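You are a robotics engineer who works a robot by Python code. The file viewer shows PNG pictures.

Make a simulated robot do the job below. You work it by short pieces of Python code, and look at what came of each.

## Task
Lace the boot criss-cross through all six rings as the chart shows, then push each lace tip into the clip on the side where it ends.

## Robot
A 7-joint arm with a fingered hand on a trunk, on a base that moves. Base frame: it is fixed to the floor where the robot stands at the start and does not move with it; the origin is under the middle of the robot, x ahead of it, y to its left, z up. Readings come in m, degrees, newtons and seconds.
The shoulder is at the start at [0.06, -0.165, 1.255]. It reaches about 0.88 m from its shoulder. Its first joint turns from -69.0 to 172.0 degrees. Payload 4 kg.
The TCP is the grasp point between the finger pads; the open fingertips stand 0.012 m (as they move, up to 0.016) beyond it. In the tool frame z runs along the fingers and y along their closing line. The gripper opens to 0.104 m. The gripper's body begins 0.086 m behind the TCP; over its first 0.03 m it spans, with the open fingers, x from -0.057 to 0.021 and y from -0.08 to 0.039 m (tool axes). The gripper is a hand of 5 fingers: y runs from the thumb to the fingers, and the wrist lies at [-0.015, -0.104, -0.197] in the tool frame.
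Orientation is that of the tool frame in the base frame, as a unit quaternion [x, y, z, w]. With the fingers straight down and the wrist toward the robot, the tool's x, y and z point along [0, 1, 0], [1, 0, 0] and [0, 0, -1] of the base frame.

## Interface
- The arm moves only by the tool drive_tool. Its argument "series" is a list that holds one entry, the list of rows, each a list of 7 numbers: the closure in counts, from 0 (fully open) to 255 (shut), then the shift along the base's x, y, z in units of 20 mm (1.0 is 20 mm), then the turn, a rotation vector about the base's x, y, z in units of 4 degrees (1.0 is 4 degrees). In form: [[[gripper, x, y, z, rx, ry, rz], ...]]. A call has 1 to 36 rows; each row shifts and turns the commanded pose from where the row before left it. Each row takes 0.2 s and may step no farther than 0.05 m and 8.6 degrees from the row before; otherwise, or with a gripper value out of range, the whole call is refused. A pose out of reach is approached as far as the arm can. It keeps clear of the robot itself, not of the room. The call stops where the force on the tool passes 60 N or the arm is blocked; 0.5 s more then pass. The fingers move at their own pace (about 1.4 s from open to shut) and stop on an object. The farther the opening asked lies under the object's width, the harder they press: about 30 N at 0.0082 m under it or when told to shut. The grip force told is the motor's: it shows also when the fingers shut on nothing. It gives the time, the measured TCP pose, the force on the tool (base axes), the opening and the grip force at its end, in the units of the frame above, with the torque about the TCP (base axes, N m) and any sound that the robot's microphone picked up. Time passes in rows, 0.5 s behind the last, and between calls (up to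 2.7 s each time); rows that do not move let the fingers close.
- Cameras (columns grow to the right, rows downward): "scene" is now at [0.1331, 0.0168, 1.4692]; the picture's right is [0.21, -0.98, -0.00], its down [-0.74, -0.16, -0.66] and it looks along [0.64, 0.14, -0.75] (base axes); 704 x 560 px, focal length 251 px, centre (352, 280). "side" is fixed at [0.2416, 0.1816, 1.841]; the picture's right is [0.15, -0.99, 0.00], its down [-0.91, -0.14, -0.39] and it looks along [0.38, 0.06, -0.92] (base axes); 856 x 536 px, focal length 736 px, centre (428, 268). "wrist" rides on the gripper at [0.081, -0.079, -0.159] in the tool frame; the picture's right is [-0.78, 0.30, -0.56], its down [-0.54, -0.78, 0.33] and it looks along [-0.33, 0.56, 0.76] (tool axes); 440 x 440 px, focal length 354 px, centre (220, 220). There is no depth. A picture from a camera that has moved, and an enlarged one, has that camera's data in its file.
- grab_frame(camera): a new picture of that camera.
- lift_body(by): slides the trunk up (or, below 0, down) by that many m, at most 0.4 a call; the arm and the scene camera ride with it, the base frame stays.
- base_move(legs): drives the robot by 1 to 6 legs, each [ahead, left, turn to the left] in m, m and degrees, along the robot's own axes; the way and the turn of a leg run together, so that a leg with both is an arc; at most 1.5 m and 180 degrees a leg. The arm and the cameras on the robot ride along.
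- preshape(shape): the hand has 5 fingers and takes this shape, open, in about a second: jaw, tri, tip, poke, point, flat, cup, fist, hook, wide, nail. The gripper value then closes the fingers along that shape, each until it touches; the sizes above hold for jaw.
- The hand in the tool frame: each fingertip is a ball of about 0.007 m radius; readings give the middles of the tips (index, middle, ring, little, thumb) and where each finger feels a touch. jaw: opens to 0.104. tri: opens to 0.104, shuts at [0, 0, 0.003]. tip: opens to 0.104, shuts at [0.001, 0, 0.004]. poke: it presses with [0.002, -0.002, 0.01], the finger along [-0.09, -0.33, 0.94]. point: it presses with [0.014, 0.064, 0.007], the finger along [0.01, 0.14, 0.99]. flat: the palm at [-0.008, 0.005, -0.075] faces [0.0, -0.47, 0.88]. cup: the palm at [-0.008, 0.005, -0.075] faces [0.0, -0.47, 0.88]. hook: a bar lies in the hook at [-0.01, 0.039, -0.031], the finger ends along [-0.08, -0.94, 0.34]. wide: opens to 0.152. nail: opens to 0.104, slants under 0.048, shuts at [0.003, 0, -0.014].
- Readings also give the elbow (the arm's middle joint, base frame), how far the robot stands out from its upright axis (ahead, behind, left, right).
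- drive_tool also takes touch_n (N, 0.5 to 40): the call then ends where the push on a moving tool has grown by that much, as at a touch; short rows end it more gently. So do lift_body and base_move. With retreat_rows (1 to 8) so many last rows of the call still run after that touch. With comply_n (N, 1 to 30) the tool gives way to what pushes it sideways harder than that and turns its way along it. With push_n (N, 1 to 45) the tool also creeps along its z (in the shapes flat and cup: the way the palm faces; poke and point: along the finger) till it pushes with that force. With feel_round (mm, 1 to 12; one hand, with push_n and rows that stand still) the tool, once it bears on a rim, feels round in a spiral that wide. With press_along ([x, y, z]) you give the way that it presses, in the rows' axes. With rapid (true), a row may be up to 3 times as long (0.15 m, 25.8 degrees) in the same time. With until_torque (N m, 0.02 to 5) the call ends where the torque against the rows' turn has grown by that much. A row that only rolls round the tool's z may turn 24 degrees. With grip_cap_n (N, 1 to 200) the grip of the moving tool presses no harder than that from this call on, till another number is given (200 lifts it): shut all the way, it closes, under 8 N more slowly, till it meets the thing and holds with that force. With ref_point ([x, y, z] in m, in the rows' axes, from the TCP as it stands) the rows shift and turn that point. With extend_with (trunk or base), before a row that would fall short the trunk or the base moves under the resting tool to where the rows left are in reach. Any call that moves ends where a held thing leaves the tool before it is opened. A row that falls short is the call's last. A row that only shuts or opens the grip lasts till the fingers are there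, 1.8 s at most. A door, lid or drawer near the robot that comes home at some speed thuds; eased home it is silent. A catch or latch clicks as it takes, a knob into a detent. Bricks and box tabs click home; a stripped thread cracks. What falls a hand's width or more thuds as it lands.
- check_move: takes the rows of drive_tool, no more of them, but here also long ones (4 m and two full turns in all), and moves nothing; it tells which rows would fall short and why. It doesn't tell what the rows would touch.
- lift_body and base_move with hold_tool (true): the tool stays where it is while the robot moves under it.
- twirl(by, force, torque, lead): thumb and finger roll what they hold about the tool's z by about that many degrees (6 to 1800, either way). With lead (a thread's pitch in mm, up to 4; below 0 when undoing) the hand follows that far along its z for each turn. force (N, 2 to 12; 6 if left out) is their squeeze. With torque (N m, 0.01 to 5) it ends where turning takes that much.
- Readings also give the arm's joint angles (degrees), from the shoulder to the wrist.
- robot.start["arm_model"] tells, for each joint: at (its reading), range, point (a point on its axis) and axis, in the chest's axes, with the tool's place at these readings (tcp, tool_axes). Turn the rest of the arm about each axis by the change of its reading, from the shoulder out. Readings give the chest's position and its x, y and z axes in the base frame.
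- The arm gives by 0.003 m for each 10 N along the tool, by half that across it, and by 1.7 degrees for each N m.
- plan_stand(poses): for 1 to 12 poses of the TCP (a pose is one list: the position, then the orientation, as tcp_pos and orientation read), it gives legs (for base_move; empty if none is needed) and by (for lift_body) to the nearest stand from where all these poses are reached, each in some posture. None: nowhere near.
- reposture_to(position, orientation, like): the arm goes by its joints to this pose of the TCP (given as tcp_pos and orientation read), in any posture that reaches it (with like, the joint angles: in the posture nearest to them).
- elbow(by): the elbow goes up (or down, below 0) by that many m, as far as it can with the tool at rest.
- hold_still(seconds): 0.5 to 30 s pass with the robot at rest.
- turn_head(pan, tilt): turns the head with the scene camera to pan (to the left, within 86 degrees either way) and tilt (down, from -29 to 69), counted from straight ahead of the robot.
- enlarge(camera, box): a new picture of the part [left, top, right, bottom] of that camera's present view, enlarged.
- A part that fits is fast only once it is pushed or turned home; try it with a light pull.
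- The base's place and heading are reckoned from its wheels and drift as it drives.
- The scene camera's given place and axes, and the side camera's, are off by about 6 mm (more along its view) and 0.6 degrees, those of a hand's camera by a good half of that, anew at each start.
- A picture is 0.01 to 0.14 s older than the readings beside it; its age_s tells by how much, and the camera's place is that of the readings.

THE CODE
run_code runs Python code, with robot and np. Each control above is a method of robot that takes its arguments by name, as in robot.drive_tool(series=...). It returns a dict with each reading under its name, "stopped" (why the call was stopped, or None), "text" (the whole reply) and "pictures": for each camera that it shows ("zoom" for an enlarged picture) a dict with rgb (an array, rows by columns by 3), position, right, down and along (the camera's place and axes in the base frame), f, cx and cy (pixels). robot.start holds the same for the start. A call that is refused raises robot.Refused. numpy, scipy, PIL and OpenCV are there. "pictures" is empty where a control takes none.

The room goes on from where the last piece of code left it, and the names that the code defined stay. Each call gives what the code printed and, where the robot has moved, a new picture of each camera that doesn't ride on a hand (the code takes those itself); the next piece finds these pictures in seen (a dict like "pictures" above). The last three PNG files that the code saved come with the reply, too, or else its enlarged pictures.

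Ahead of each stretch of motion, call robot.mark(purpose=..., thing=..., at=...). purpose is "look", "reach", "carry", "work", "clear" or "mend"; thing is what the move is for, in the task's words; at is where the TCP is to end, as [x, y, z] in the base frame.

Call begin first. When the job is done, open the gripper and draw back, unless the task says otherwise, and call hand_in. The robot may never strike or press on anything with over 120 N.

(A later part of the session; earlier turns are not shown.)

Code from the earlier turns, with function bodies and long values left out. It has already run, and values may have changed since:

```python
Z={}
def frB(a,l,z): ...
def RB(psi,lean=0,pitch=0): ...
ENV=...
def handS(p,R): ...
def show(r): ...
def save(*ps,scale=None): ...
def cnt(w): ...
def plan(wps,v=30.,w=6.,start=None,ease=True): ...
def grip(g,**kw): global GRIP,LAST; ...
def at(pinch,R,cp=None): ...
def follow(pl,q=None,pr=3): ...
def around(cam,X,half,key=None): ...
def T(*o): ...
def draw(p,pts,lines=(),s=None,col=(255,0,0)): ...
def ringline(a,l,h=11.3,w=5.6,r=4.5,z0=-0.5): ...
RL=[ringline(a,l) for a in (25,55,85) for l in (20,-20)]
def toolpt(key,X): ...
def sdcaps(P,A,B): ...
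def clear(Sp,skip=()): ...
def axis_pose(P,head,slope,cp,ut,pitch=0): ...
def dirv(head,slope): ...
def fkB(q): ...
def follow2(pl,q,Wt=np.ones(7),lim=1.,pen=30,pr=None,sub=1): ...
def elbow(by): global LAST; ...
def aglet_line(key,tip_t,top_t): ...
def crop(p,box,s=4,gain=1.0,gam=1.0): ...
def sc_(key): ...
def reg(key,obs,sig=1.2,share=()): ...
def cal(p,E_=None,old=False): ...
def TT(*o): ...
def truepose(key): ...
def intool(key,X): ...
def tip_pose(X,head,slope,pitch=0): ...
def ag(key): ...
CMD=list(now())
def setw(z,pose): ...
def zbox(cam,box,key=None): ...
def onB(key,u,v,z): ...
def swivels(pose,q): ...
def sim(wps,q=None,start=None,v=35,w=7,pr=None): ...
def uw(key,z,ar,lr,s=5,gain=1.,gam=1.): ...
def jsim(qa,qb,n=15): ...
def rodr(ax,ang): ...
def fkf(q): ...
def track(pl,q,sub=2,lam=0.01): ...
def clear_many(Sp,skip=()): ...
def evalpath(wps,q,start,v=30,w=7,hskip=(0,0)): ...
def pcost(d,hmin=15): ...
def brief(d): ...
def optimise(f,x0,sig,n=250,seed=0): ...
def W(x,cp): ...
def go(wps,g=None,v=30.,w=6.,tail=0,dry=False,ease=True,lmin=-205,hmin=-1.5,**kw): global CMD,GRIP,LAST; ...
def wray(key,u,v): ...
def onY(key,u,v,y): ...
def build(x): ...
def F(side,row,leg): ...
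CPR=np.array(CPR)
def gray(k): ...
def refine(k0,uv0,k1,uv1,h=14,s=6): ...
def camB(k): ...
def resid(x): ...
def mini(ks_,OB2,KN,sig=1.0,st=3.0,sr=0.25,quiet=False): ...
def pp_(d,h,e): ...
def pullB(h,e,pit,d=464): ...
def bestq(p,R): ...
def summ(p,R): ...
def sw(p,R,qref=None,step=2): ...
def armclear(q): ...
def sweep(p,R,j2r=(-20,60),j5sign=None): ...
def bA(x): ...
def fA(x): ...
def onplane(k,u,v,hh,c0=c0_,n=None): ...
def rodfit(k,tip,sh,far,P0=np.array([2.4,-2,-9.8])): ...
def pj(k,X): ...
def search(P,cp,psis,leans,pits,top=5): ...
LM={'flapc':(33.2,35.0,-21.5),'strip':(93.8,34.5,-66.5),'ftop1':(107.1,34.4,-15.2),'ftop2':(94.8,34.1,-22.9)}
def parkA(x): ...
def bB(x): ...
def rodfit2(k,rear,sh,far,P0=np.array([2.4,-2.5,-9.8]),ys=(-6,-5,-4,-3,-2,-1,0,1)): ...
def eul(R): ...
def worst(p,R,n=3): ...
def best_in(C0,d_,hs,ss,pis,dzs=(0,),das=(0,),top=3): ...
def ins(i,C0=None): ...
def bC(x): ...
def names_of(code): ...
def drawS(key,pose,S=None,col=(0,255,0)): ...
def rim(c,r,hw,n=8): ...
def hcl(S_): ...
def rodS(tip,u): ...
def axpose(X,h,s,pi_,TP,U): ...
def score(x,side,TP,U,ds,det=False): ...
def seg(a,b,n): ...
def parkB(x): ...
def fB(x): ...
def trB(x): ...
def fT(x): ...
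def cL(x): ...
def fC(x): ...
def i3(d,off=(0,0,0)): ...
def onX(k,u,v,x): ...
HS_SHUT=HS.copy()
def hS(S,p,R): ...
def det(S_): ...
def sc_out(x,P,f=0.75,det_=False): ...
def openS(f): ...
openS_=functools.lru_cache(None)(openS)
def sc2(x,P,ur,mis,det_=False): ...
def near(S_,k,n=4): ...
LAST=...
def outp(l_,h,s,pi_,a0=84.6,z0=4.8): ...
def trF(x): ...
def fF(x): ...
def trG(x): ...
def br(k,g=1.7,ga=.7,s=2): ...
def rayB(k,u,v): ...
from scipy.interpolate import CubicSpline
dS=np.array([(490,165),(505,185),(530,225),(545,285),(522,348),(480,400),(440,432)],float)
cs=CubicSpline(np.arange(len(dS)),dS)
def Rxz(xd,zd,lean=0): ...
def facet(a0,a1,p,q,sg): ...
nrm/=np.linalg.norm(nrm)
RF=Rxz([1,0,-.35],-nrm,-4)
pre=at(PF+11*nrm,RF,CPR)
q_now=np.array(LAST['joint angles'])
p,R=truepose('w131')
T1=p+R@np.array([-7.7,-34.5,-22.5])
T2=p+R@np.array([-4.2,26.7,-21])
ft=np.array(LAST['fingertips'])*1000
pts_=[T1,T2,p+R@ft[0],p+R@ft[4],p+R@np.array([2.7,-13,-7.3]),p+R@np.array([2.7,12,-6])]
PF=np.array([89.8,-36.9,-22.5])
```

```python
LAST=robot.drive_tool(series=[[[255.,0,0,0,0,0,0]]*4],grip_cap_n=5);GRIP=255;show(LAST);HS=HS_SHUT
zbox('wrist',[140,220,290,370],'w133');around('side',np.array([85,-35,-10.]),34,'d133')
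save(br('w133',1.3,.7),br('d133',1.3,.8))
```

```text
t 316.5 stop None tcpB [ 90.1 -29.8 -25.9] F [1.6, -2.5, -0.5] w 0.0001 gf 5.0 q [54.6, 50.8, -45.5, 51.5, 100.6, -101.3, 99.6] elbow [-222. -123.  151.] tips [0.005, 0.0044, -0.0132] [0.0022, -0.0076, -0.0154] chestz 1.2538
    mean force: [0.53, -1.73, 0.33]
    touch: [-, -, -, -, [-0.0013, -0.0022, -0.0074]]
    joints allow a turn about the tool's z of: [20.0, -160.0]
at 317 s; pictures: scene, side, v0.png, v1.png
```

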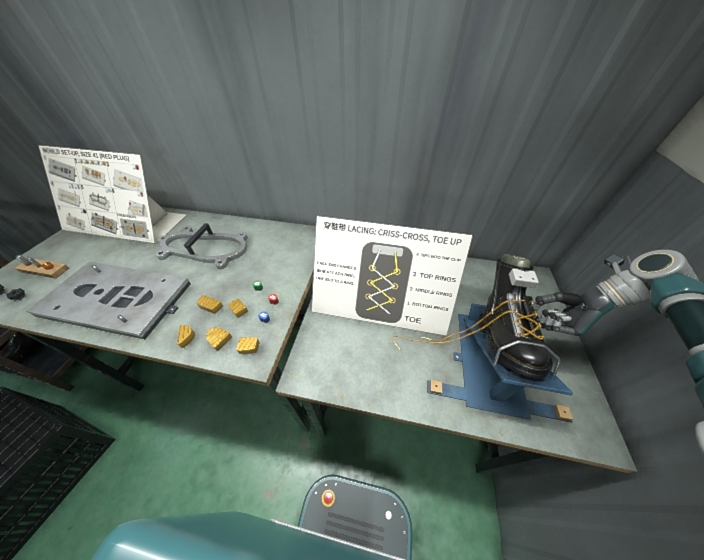

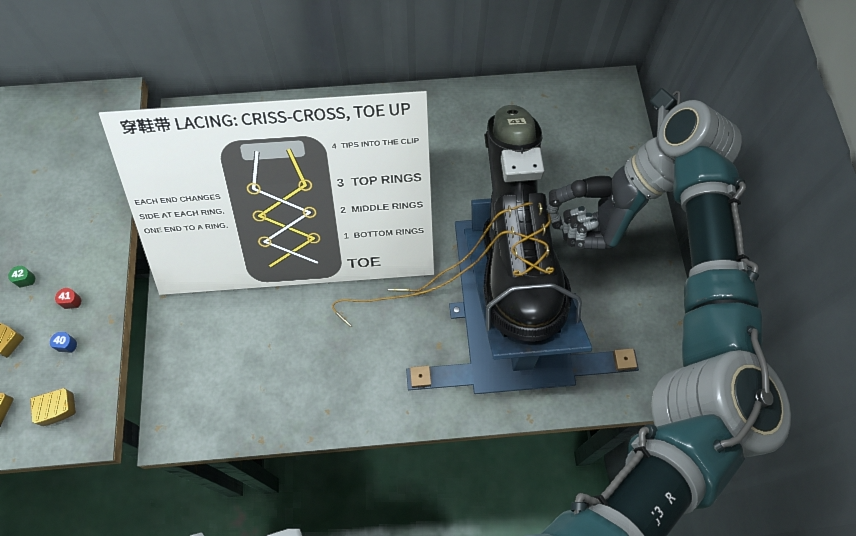

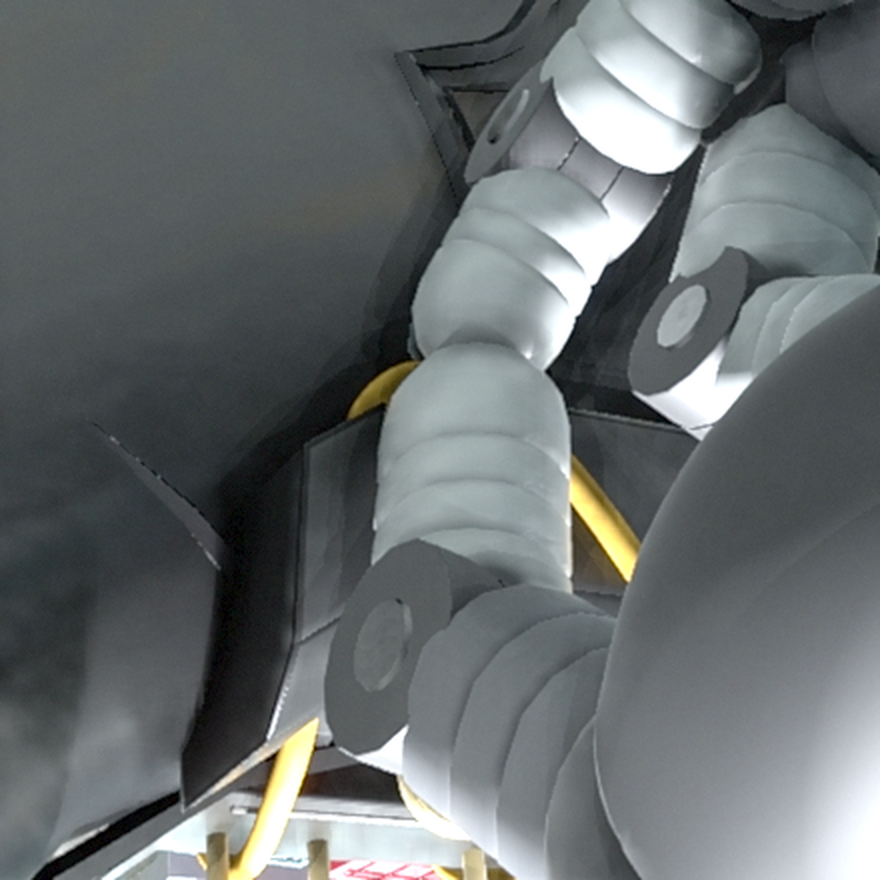

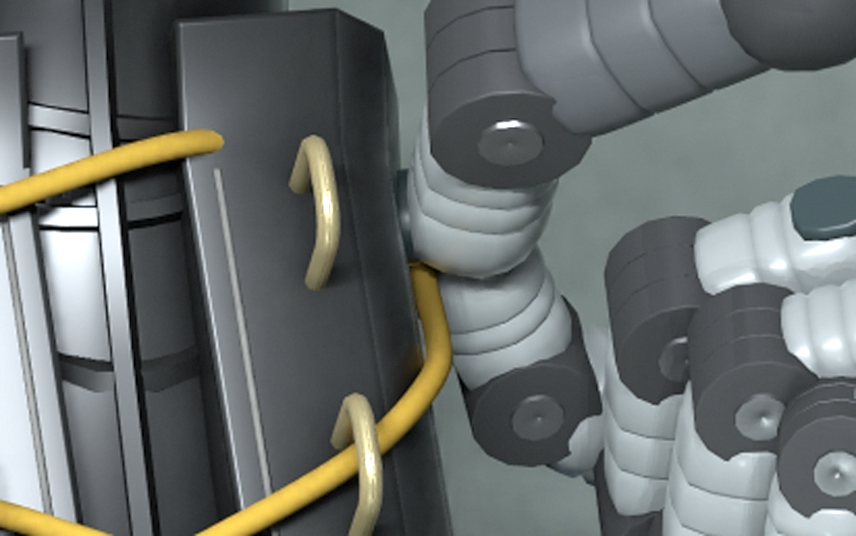

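```python
pc,Rc=CMD
r=go([(pc+5*nrm+np.array([0.5,0,1]),Rc)],v=2.2,w=4,hmin=-3,tail=1)
zbox('wrist',[140,220,290,370],'w134');around('side',np.array([85,-35,-10.]),34,'d134')
save(br('w134',1.3,.7),br('d134',1.3,.8))
```

```text
rows 5 hand ((-0.4, 'lowR'), 0, 4) elbow l min -124 joint margin 13 err 0.0 arm (112.9, 'toe') end [  55.   51.  -46.   50.  101. -102.   99. -219. -124.  153.]
t 317.7 stop None tcpB [ 90.4 -32.4 -25.3] F [0.5, 0.0, -0.7] w 0.0001 gf 5.2 q [55.2, 50.6, -45.5, 50.5, 100.4, -101.8, 99.1] elbow [-220. -122.  152.] tips [0.005, 0.0044, -0.0132] [0.0022, -0.0076, -0.0154] chestz 1.2519
    joints allow a turn about the tool's z of: [20.0, -160.0]
read-cmd [ 2.64 -1.19 -1.8 ] [ 0.13 -0.08 -0.02]
at 318 s; pictures: scene, side, v0.png, v1.png
```

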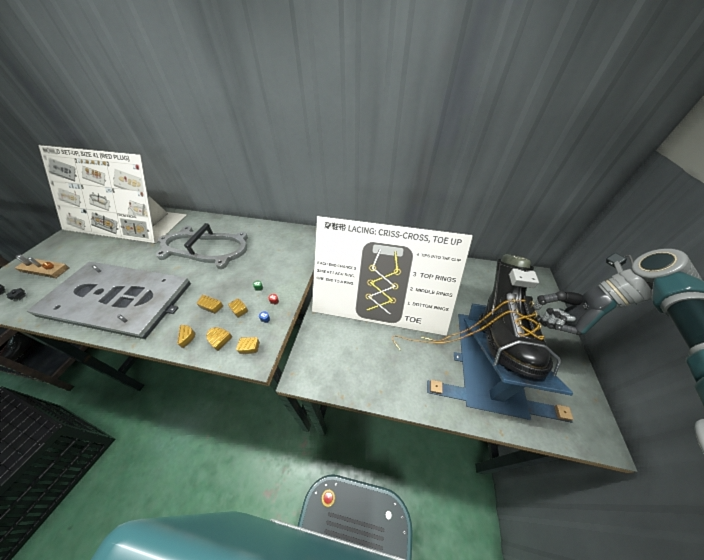

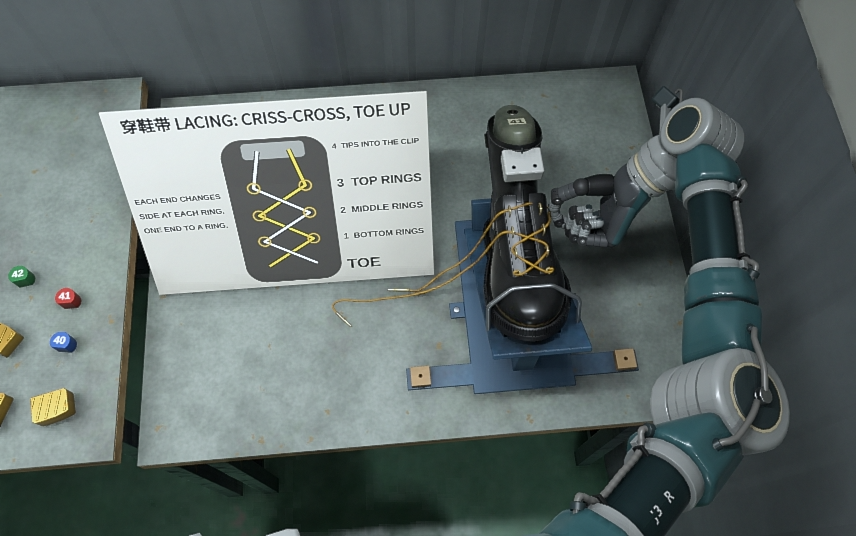

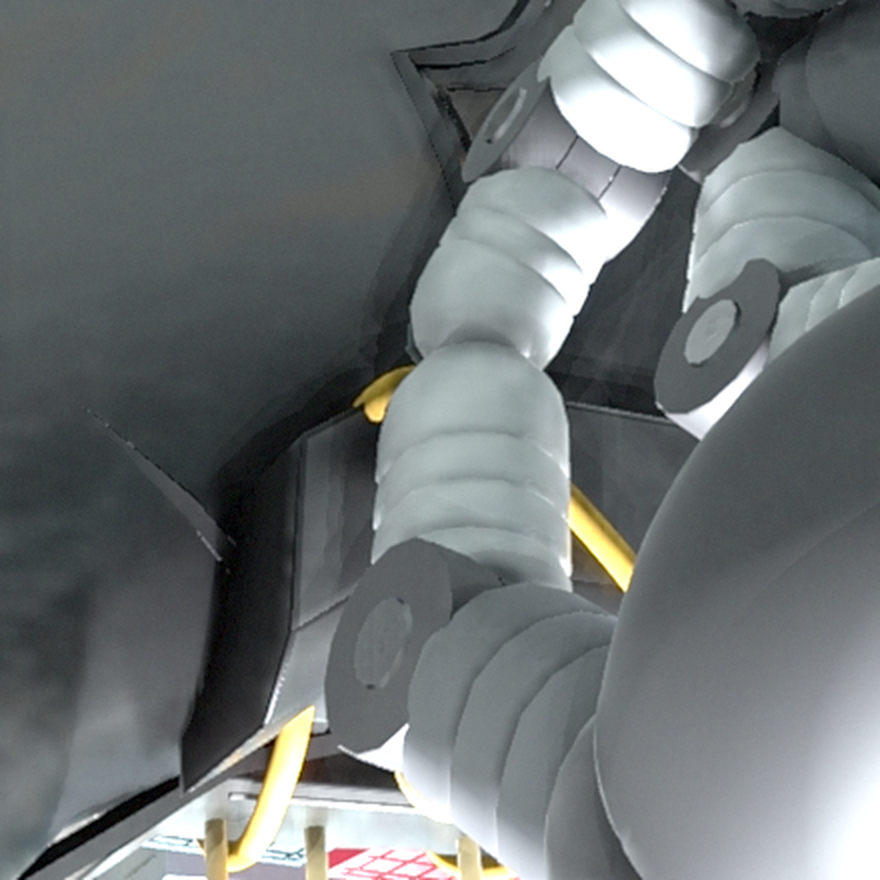

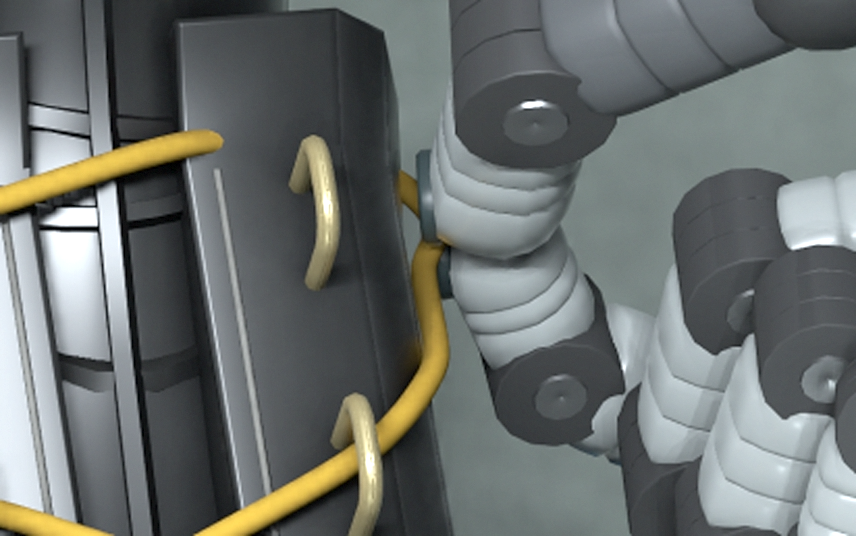

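```python
CMD[0]=CMD[0]+np.array([1.2,0.8,-0.8])
pkc=np.array([3,-1.5,-8.8]);pc,Rc=CMD;print(pc+Rc@pkc)
q_now=np.array(LAST['joint angles'])
w1=[at((94,-41,-12),Rxz([1,0,-.2],[0,.95,-.31],-4),pkc),at((95,-40,0),Rxz([1,0,0],[0,.93,-.37],-4),pkc),at((90,-39,15),Rxz([1,0.1,.15],[0,.9,-.43],-4),pkc),at((79,-39,28),Rxz([1,0.25,.2],[-.1,.87,-.5],0),pkc)]
w2=[at((63,-46,27),Rxz([1,0.5,.1],[-.35,.8,-.5],0),pkc),at((50,-55,15),Rxz([1,0.75,0],[-.5,.7,-.5],0),pkc),at((48,-57,2),Rxz([1,0.8,0],[-.5,.7,-.5],0),pkc)]
print([eul(w[1]) for w in w1+w2])
print(brief(evalpath(w1+w2,q_now,CMD,v=6,w=4)))
pl=plan(w1+w2,6,4,start=tuple(CMD));print([clear(handS(p,R)) for p,R in zip(pl[0],pl[1])][::2])
robot.mark(purpose="mend", thing="lift the caught slack over the right top ring to the toe side", at=[float(x) for x in frB(*w2[-1][0])])
r=go(w1,v=5,w=4,hmin=0,tail=1)
zbox('wrist',[110,200,310,400],'w135');around('side',np.array([80,-15,10.]),55,'d135');around('scene',np.array([80,-15,10.]),26,'s135')
save(br('w135',1.3,.7),Z['d135'],Z['s135'])
```

```text
[ 91.6764 -38.9613 -21.3722]
[array([-97.2,   8.9, -71. ]), array([-93.7,  -1.5, -68.4]), array([-89.3, -10.8, -64.7]), array([-76.8, -11.5, -59.6]), array([-63.4,  -5.1, -60.1]), array([-54.1,  -0.6, -59.8]), array([-53.7,  -1.4, -59.8])]
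{'hand': 4.0, 'arm': 118.0, 'el': -164.0, 'm': 8.0, 'err': 0.0, 'step': 4.0, 'L': 246.0, 'q': [59.0, 54.0, -50.0, 61.0, 87.0, -106.0, 56.0], 'elb': [-224.0, -136.0, 174.0], 'n': 22}
[(4.1, 'lowR'), (6.9, 'rsideR'), (7.7, 'rsideR'), (10.9, 'rsideR'), (16.5, 'rsideR'), (21.2, 'rings'), (23.3, 'rings'), (28.1, 'rings'), (30.1, 'rings'), (28.9, 'sideR'), (26.9, 'lowR')]
rows 14 hand ((4.1, 'lowR'), 0, 13) elbow l min -164 joint margin 14 err 0.1 arm (116.4, 'toe') end [  51.   62.  -42.   75.   94.  -89.   80. -268. -162.  174.]
t 320.9 stop None tcpB [ 78.2 -33.   21.9] F [0.8, -0.2, 0.3] w 0.0001 gf 4.7 q [51.7, 61.6, -42.7, 74.9, 94.0, -89.3, 79.8] elbow [-269. -162.  176.] tips [0.005, 0.0044, -0.0132] [0.0035, -0.0081, -0.0154] chestz 1.2532
    joints allow a turn about the tool's z of: [50.0, -130.0]
read-cmd [ 2.49 -0.21  0.08] [ 0.15 -0.17  0.09]
at 321 s; pictures: scene, side, v0.png, v1.png, v2.png
```

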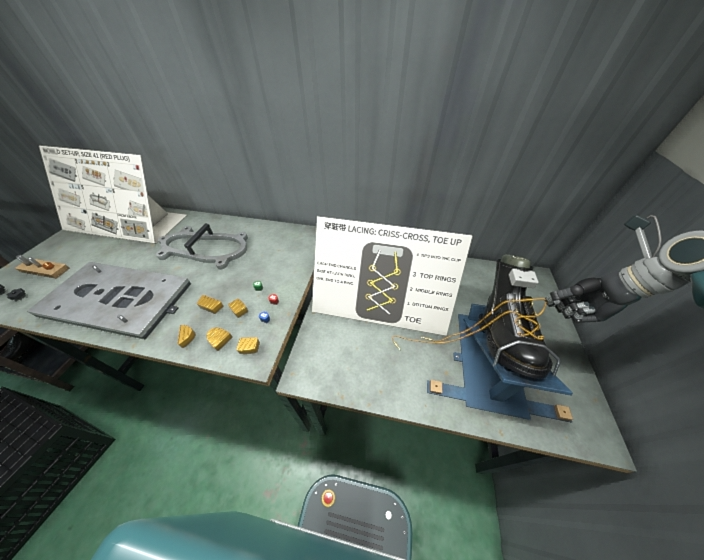

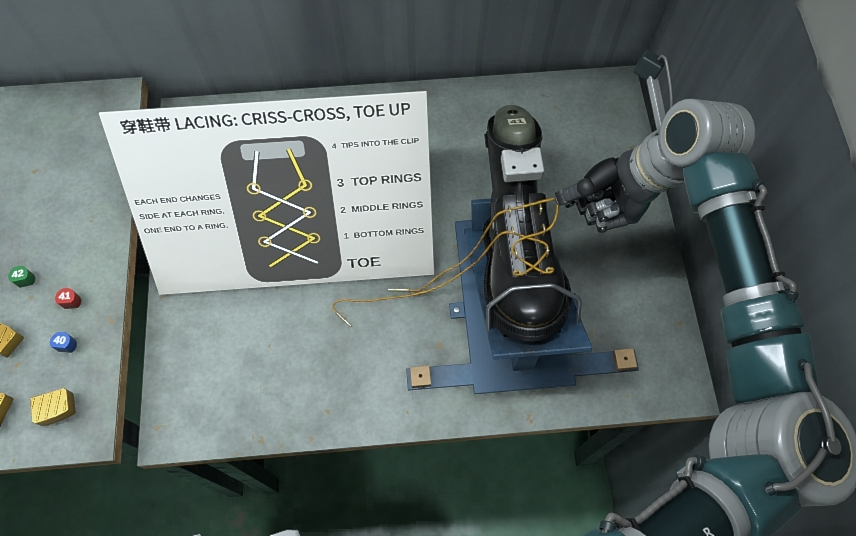

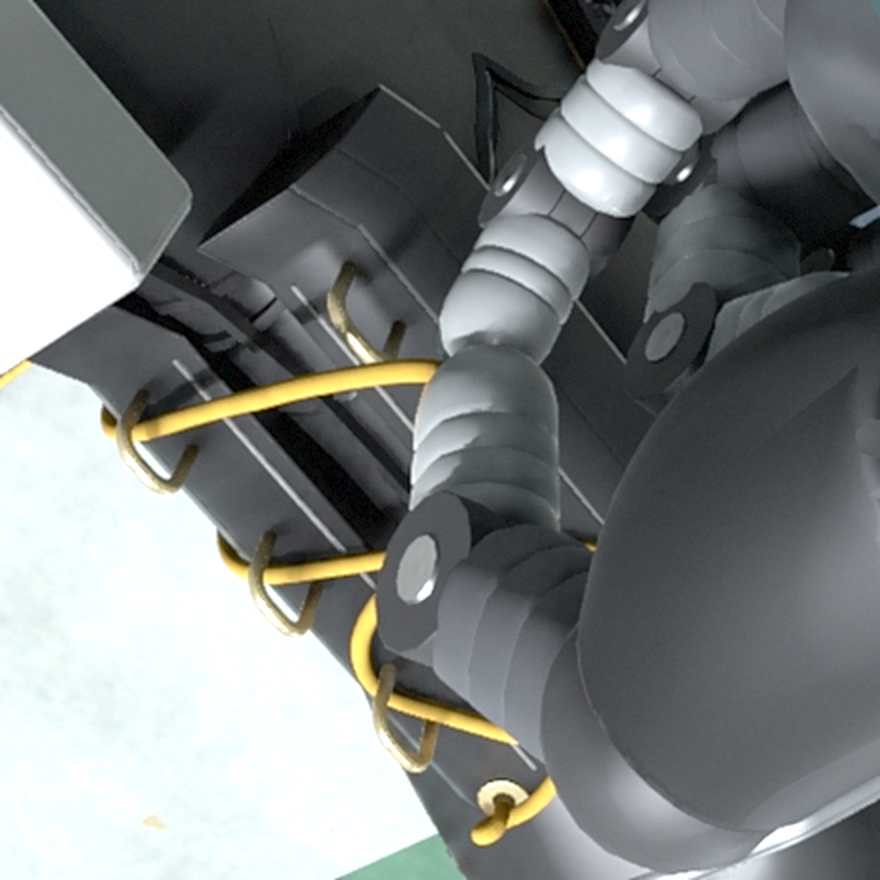

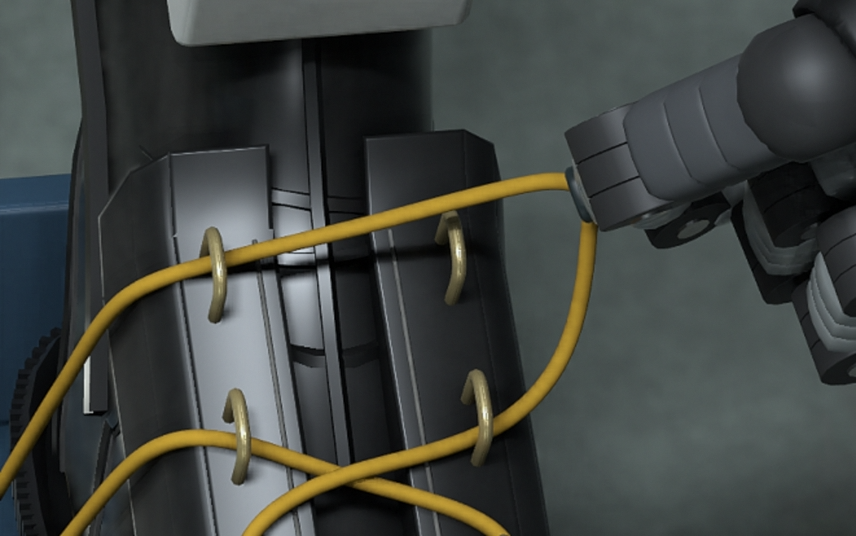

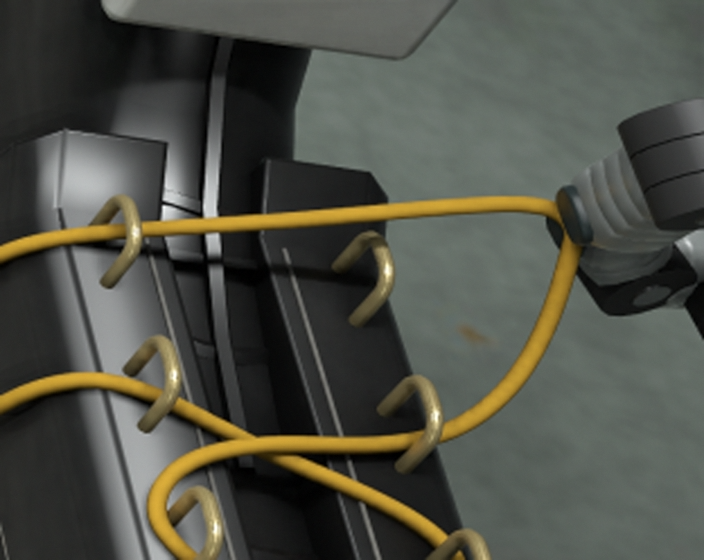

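```python
w2=[at((65,-44,27),Rxz([1,0.5,.1],[-.33,.8,-.5],0),pkc),at((54,-50,15),Rxz([1,0.7,0],[-.45,.72,-.5],0),pkc),at((53,-52,-2),Rxz([1,0.7,0.1],[-.45,.72,-.5],0),pkc)]
r=go(w2,v=6,w=4,hmin=5,tail=1)
around('side',np.array([75,-15,5.]),55,'d136');around('scene',np.array([75,-15,5.]),26,'s136')
save(Z['d136'],Z['s136'])
```

```text
rows 12 hand ((19.9, 'lowR'), 10, 11) elbow l min -160 joint margin 10 err 0.1 arm (126.6, 'shaft') end [  57.   55.  -49.   63.   89. -102.   57. -232. -140.  171.]
t 326.4 stop None tcpB [ 47.9 -49.   -7.2] F [0.2, 0.5, 0.5] w 0.0001 gf 4.7 q [57.1, 55.2, -48.2, 63.3, 88.7, -102.1, 56.8] elbow [-233. -141.  169.] tips [0.005, 0.0044, -0.0132] [0.0035, -0.0081, -0.0154] chestz 1.2532
    joints allow a turn about the tool's z of: [50.0, -100.0]
read-cmd [ 0.86 -1.19  0.75] [-0.1  -0.24  0.28]
at 326 s; pictures: scene, side, v0.png, v1.png
```

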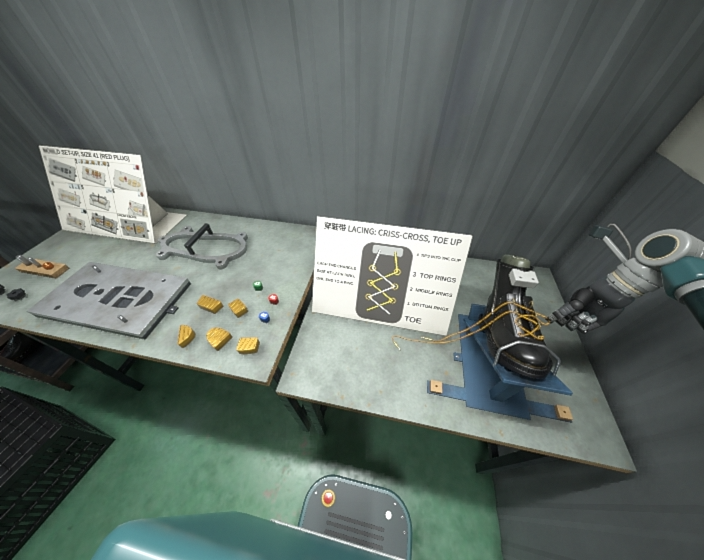

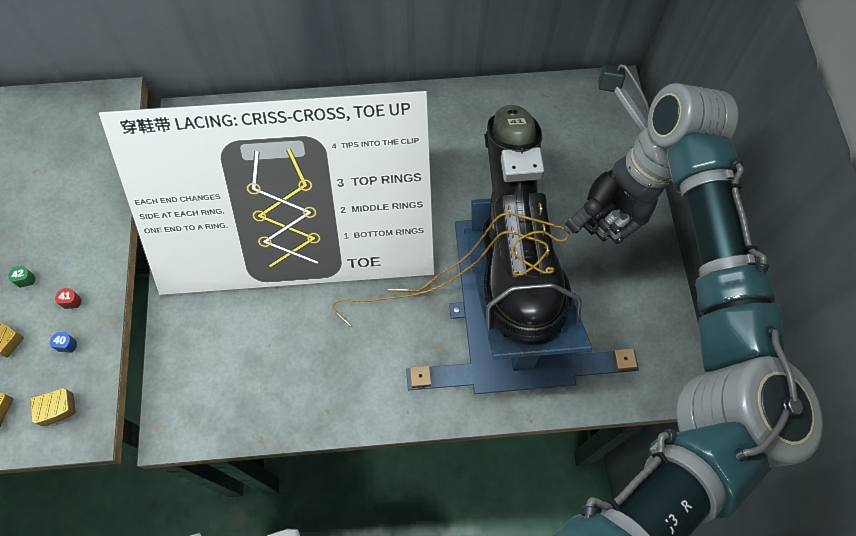

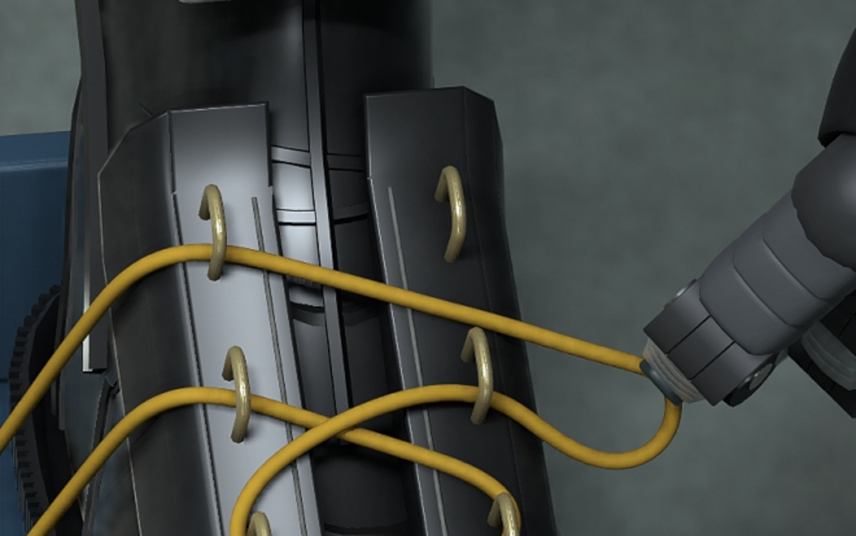

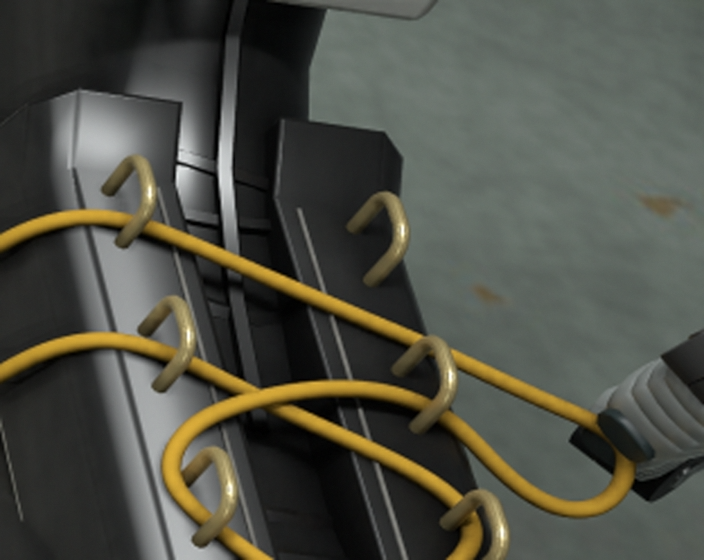

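```python
pc,Rc=CMD
robot.mark(purpose="clear", thing="freed slack of the lace", at=[float(x) for x in frB(*(pc-14*Rc[:,2]))])
r=grip(cnt(10));HS=openS_(0.9)
r=go([(pc-14*Rc[:,2]+np.array([0,0,3]),Rc)],v=5,w=4,hmin=5)
around('side',np.array([75,10,-5.]),70,'d137');around('scene',np.array([75,15,-15.]),36,'s137')
save(Z['d137'],Z['s137'])
```

```text
t 327.6 stop None tcpB [ 47.9 -48.9  -7.1] F [-0.1, 0.4, 0.6] w 0.0104 gf 0.0 q [57.1, 55.2, -48.2, 63.3, 88.7, -102.1, 56.9] elbow [-233. -141.  169.] tips [0.0023, 0.0123, -0.0133] [0.0016, -0.0126, -0.0151] chestz 1.2532
    mean force: [-0.03, 0.05, 0.12]
    joints allow a turn about the tool's z of: [50.0, -100.0]
rows 5 hand ((22.2, 'sideR'), 0, 5) elbow l min -140 joint margin 11 err 0.0 arm (128.0, 'shaft') end [  59.   54.  -48.   59.   88. -104.   55. -224. -137.  175.]
t 328.9 stop None tcpB [ 54.9 -60.4   2.1] F [0.2, 0.1, 0.3] w 0.0108 gf 0.1 q [59.5, 54.3, -48.3, 59.7, 87.7, -103.8, 54.8] elbow [-226. -139.  177.] tips [0.0023, 0.0123, -0.0133] [0.0016, -0.0126, -0.0151] chestz 1.2532
    joints allow a turn about the tool's z of: [40.0, -90.0]
read-cmd [ 1.49 -2.33 -0.05] [-0.24 -0.31  0.12]
at 329 s; pictures: scene, side, v0.png, v1.png
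```

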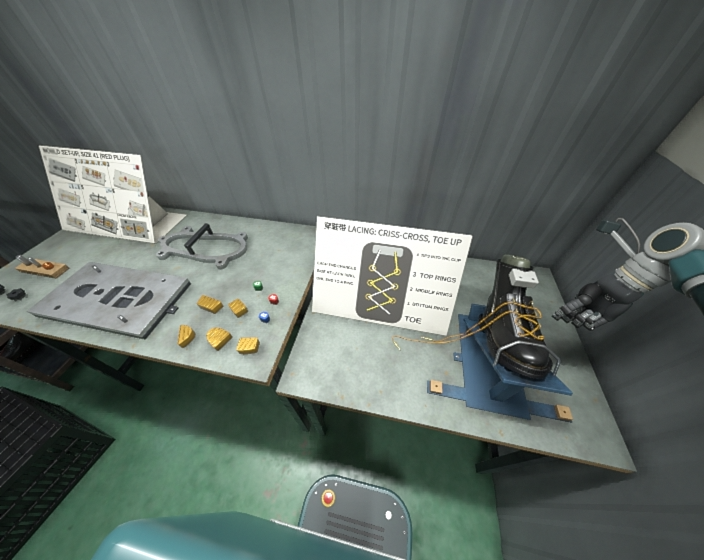

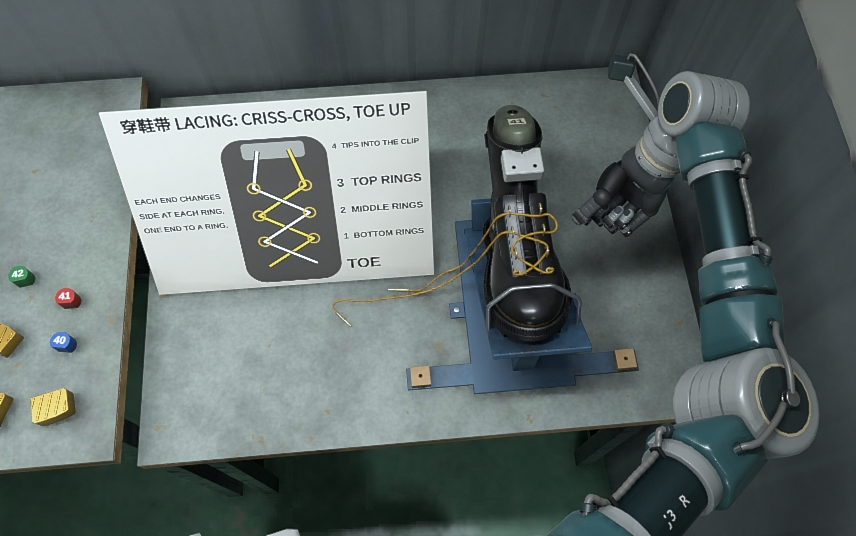

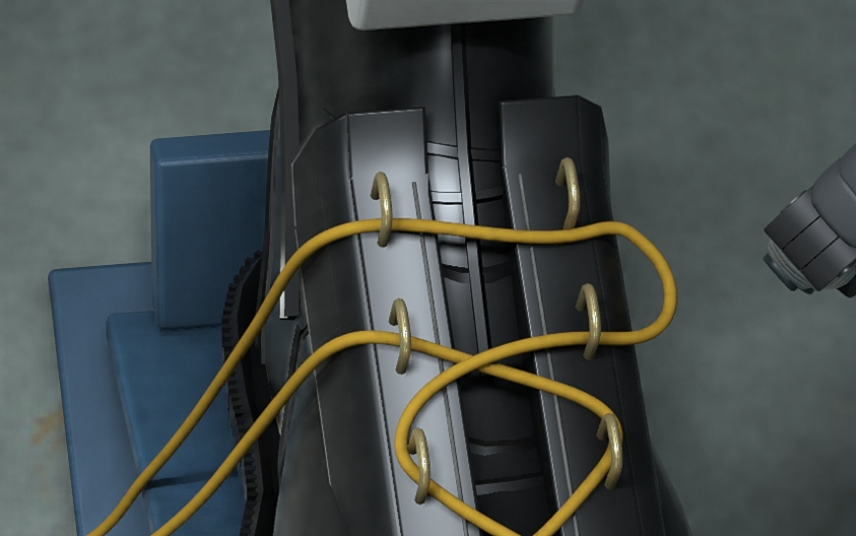

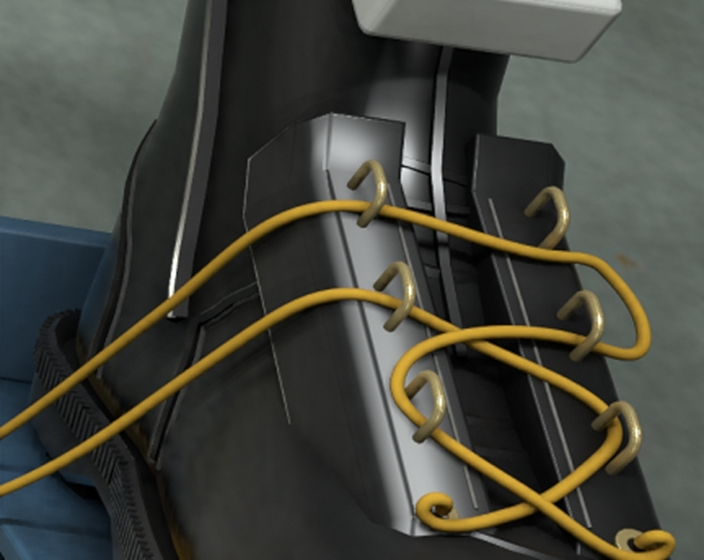

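```python
reg('d137',[(F('L',3,'f'),(383,243)),(F('L',3,'b'),(375,193)),(F('L',2,'f'),(403,369)),(F('L',2,'b'),(395,321)),(F('R',3,'f'),(569,226)),(F('R',3,'b'),(561,178)),(F('R',2,'f'),(590,354)),(LM['ftop1'],(293,162)),(LM['flapc'],(329,484))],sig=4)
reg('s137',[(F('L',3,'f'),(363,222)),(F('L',3,'b'),(352,184)),(F('L',2,'f'),(389,327)),(F('L',2,'b'),(378,286)),(F('R',3,'f'),(541,248)),(F('R',3,'b'),(529,211)),(F('R',2,'f'),(575,356)),(LM['ftop1'],(249,160)),(LM['flapc'],(289,422))],sig=4)
def match(k1,pts,k2,curve):
    cv=np.array(curve,float);cs=CubicSpline(np.arange(len(cv)),cv);out=[]
    for uv in pts:
        o,d=rayB(k1,*uv);best=None
        for t in np.linspace(0,len(cv)-1,200):
            o2,d2=rayB(k2,*cs(t));s=np.linalg.lstsq(np.stack([d,-d2],1),o2-o,rcond=None)[0];e=np.linalg.norm(o+d*s[0]-o2-d2*s[1])
            if best is None or e<best[0]: best=(e,t,o+d*s[0])
        print(uv,np.round(best[0],2),round(best[1],2),np.round(best[2],1));out.append(best[2])
    return np.array(out)
TB=match('s137',[(300,211),(250,240),(180,295),(120,343),(60,390),(5,430)],'d137',[(365,226),(325,237),(295,262),(262,315),(225,372),(185,430),(140,485),(95,532)])
print(onB('d137',262,315,-30),onB('s137',180,295,-30))
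```

```text
d137 shift [ 3.19 -1.06 -7.75] res [-0.4 -2.2  0.7  1.1 -1.6 -1.  -0.7 -0.8 -0.   0.3  0.3  1.7  0.1 -0.8  0.1  1.3  1.7  0.5]
s137 shift [ 1.77 -0.53 -3.24] res [-2.  -0.  -0.8  0.8 -0.3 -1.   0.1  0.3  0.1  1.1 -0.1  0.3  0.2 -0.9 -0.3 -1.2  3.   0.5]
(300, 211) 0.02 2.22 [65.8 43.3 15.9]
(250, 240) 0.02 0.91 [100.7  25.3 -38.9]
(180, 295) 0.02 3.06 [ 85.2  41.8 -46.2]
(120, 343) 0.02 3.87 [ 86.5  46.4 -71.8]
(60, 390) 0.01 4.68 [ 87.4  51.8 -98.1]
(5, 430) 0.05 5.35 [  90.    56.4 -124.8]
[ 78.3  43.5 -30. ] [ 72.3  50.3 -30. ]
at 329 s; pictures: none, as the robot has not moved
```

```python
q_now=np.array(LAST['joint angles']);ENV_h=ENV.pop('hangL')
RS=RB(0,55,6);hovS=at((77,70,-20),RS,CPR);print(clear(handS(*hovS)),summ(*hovS))
def trS(x): return W(x,CPR)+[hovS]
def fS(x):
    d=evalpath(trS(x),q_now,CMD,v=30,w=7.5,hskip=(1,2));return pcost(d,22)+4*max(0,15-d['m'])+6*max(0,35-d['arm'])
x0=np.array([50,-45,50,-40,5,-40, 55,20,60,-15,25,-12, 70,70,20,-3,48,3.])
xs,c=optimise(fS,x0,[8,8,8,7,7,7]*3,n=180);print(np.round(xs).reshape(-1,6),c)
d=evalpath(trS(xs),q_now,CMD,v=30,w=7.5,hskip=(1,2));print(brief(d));print(np.round(d['o'][::2]))
for X,ln in (((72,130,-25),15),((105,88,-70),45)):
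    print(brief(evalpath([at(X,RB(0,ln,6),CPR)],d['q'],hovS,v=20,w=6)))
```

```text
(31.2, 'shaft') m 29 q [ 15.   6. -20. 108. -47. -85.  -8.]
[[ 55. -41.  43. -39.  -2. -34.]
 [ 42.  -1.  53. -18.  21.  -2.]
 [ 52.  48.  14.  -2.  43.   3.]] 444.45849328367547
{'hand': 22.0, 'arm': 66.0, 'el': -161.0, 'm': 7.0, 'err': 0.0, 'step': 7.0, 'L': 411.0, 'q': [62.0, 40.0, -88.0, 108.0, 3.0, -108.0, 46.0], 'elb': [-169.0, -75.0, 146.0], 'n': 18}
[[  59.   55.  -49.   63.   87. -103.   55. -227. -140.  178.   12.    0.]
 [  60.   58.  -50.   76.   81. -101.   58. -239. -151.  188.   14.    0.]
 [  61.   61.  -52.   88.   73.  -99.   59. -248. -158.  195.   16.    0.]
 [  62.   61.  -54.   98.   64.  -99.   58. -250. -160.  199.   16.    0.]
 [  63.   62.  -58.  107.   54.  -99.   57. -251. -161.  201.   16.    0.]
 [  63.   62.  -62.  115.   43.  -99.   56. -250. -160.  199.   16.    0.]
 [  63.   58.  -68.  119.   32. -102.   52. -233. -148.  190.   13.    0.]
 [  63.   52.  -77.  119.   19. -105.   48. -208. -124.  173.   10.    0.]
 [  63.   43.  -86.  112.    6. -108.   46. -177.  -87.  152.    7.    0.]]
{'hand': 33.0, 'arm': 69.0, 'el': -115.0, 'm': 8.0, 'err': 0.0, 'step': 4.0, 'L': 146.0, 'q': [55.0, 49.0, -71.0, 117.0, 22.0, -84.0, 60.0], 'elb': [-213.0, -115.0, 143.0], 'n': 9}
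{'hand': 11.0, 'arm': 44.0, 'el': -74.0, 'm': 8.0, 'err': 0.0, 'step': 3.0, 'L': 82.0, 'q': [59.0, 38.0, -85.0, 100.0, 5.0, -97.0, 51.0], 'elb': [-171.0, -64.0, 128.0], 'n': 5}
at 329 s; pictures: none, as the robot has not moved
```

```python
RS=RB(0,50,10);hovS=at((77,70,-20),RS,CPR)
xs=np.array([54,-41,46,-39,-2,-34, 44,-1,56,-18,19,0, 55,50,18,-2,40,7.])
d=evalpath(trS(xs),q_now,CMD,v=30,w=7.5,hskip=(1,2));print(brief(d))
robot.mark(purpose="mend", thing="hanging tail of the lace outside the left top ring, to draw the slack snug", at=[float(x) for x in frB(*hovS[0])])
r=go(trS(xs),v=28,w=7.5,hmin=12,tail=1)
q_now=np.array(LAST['joint angles']); print(armclear(q_now))
zbox('wrist',[130,190,350,410],'w138');around('side',np.array([75,40,-20.]),70,'d138');around('scene',np.array([75,40,-25.]),36,'s138')
save(Z['w138'],Z['d138'],Z['s138'])
```

```text
{'hand': 25.0, 'arm': 64.0, 'el': -164.0, 'm': 10.0, 'err': 0.0, 'step': 8.0, 'L': 410.0, 'q': [60.0, 43.0, -86.0, 111.0, 1.0, -105.0, 50.0], 'elb': [-182.0, -86.0, 142.0], 'n': 17}
rows 18 hand ((24.6, 'rings'), 13, 17) elbow l min -164 joint margin 10 err 0.3 arm (64.6, 'toe') end [  60.   43.  -86.  111.    1. -105.   50. -182.  -86.  142.]
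t 332.9 stop None tcpB [ 79.4  59.5 -21. ] F [-0.5, 0.6, -0.8] w 0.0108 gf 0.1 q [61.1, 42.8, -86.0, 111.2, 1.3, -105.7, 49.5] elbow [-183.  -85.  144.] tips [0.0023, 0.0123, -0.0133] [0.0016, -0.0126, -0.0151] chestz 1.2523
    joints allow a turn about the tool's z of: [20.0, -220.0]
read-cmd [ 0.35 -0.57  3.11] [-0.06  0.22 -0.03]
(68.4, 'toe')
at 333 s; pictures: scene, side, v0.png, v1.png, v2.png
```

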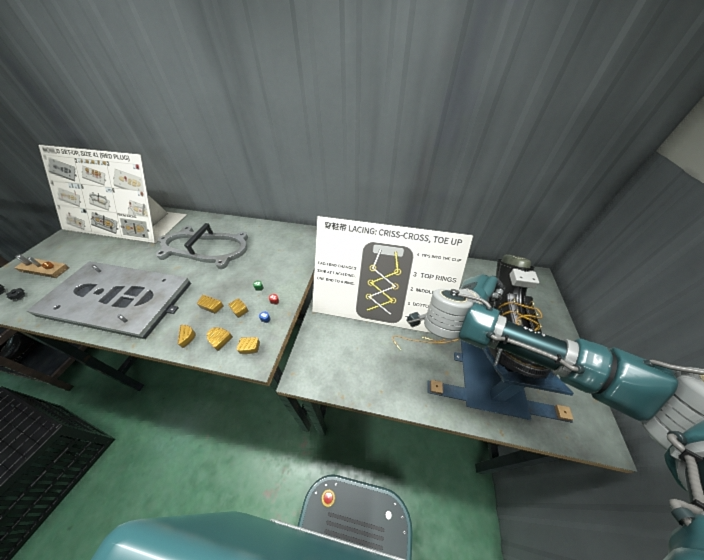

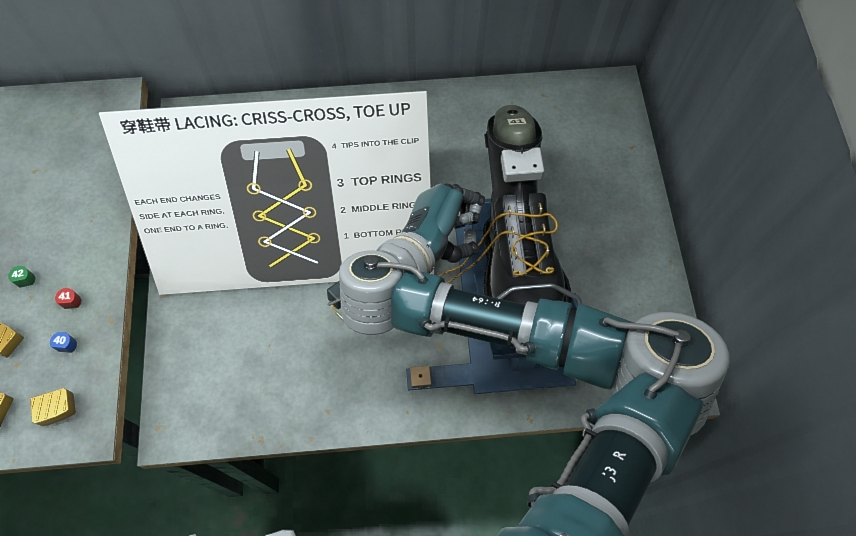

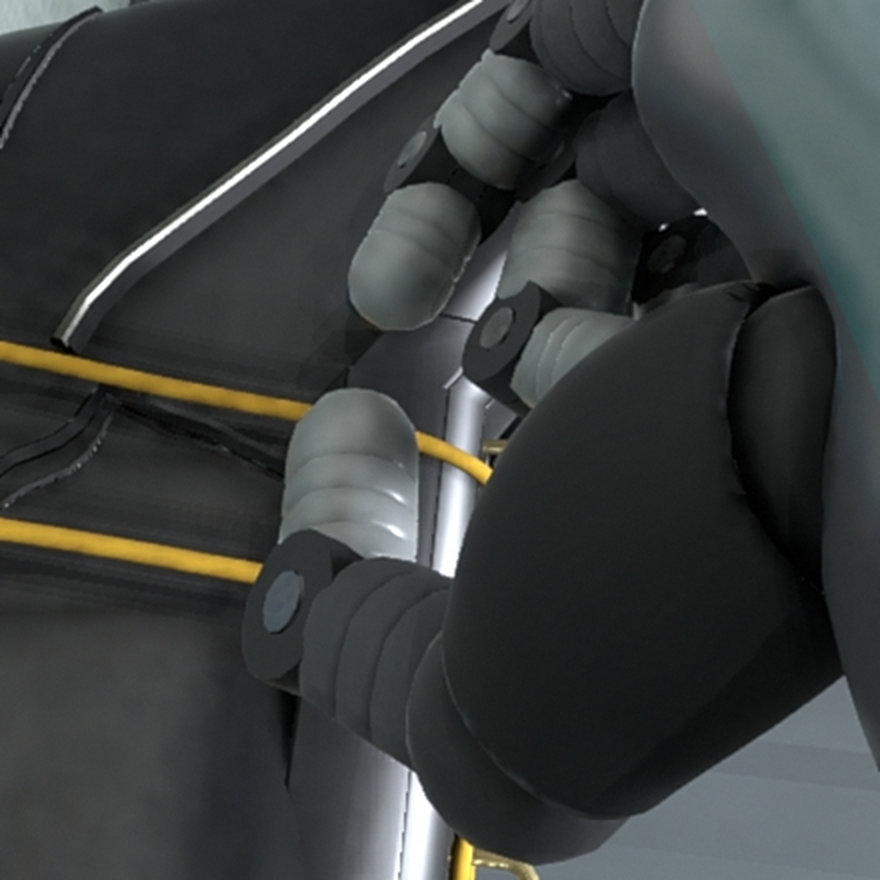

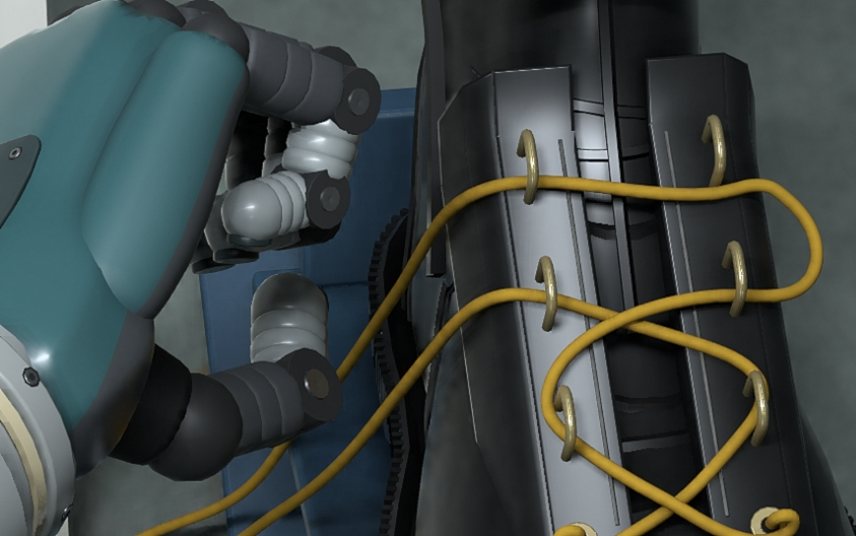

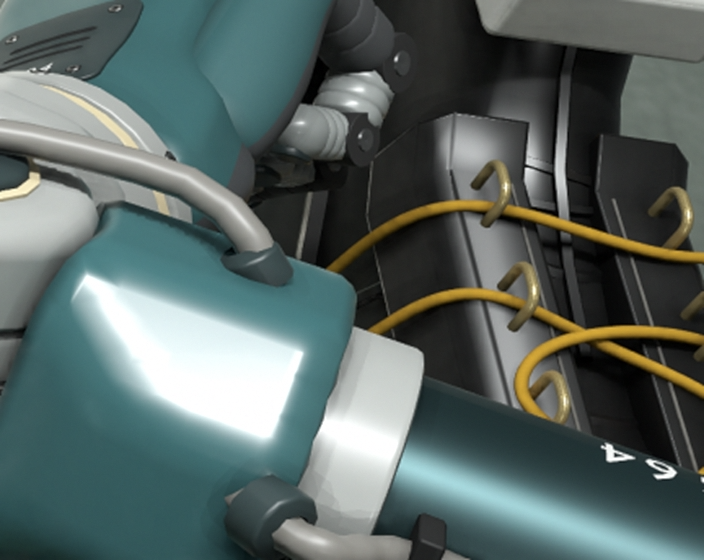

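```python
reg('w138',[(LM['strip'],(64,347)),(LM['flapc'],(288,786)),(LM['ftop2'],(349,366)),((94.6,25.1,0.1),(462,372)),((107.3,30.2,.9),(440,315))],sig=2.5)
cB=[(365,226),(325,237),(295,262),(262,315),(225,372),(185,430),(140,485),(95,532)]
TB=match('w138',[(480,472),(425,443),(295,412),(240,402),(180,391),(110,374),(20,354)],'d137',cB)
cA=[(385,339),(345,342),(310,368),(270,417),(225,472),(160,535)]
TA=match('w138',[(250,572),(180,562),(110,549),(20,533)],'d137',cA)
```

```text
w138 shift [-2.18 -0.12  7.01] res [  0.2  -3.7 -17.3 -17.7 -23.1  -4.5   6.3  27.8  39.3   2.1]
(480, 472) 0.0 1.44 [77.9 35.8  3.3]
(425, 443) 0.0 0.67 [84.8 28.7 -6. ]
(295, 412) 0.01 2.46 [ 83.3  39.2 -25.6]
(240, 402) 0.11 2.78 [ 83.3  40.9 -34.1]
(180, 391) 0.09 3.1 [ 83.5  42.6 -43.3]
(110, 374) 0.11 3.41 [ 84.5  44.2 -54.4]
(20, 354) 0.01 3.83 [ 85.4  46.5 -68.5]
(250, 572) 0.02 2.61 [ 57.4  41.  -27.9]
(180, 562) 0.03 3.04 [ 56.7  44.2 -37.4]
(110, 549) 0.08 3.39 [ 56.7  46.6 -47.2]
(20, 533) 0.09 3.87 [ 56.3  50.6 -59.2]
at 333 s; pictures: none, as the robot has not moved
```

```python
Z['w138']['dl']=np.array([0.3,-0.5,2.5])
zbox('wrist',[190,240,280,330],'w139');Z['w139']['dl']=Z['w138']['dl']
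lm=[LM['strip'],LM['flapc'],LM['ftop1'],LM['ftop2'],(94.6,25.1,0.1),(107.3,30.2,.9),(95,30.3,-6.8),(106.3,24.9,7.6)]
def drawb(k,pts,lines=RL,g=1.6,ga=.65):
    p=dict(Z[k]);p['rgb']=(np.clip(g*(p['rgb']/255.)**ga,0,1)*255).astype(np.uint8);return draw(p,pts,lines)
save(drawb('w138',lm),drawb('w139',lm))
```

```text
at 333 s; pictures: v0.png, v1.png
```

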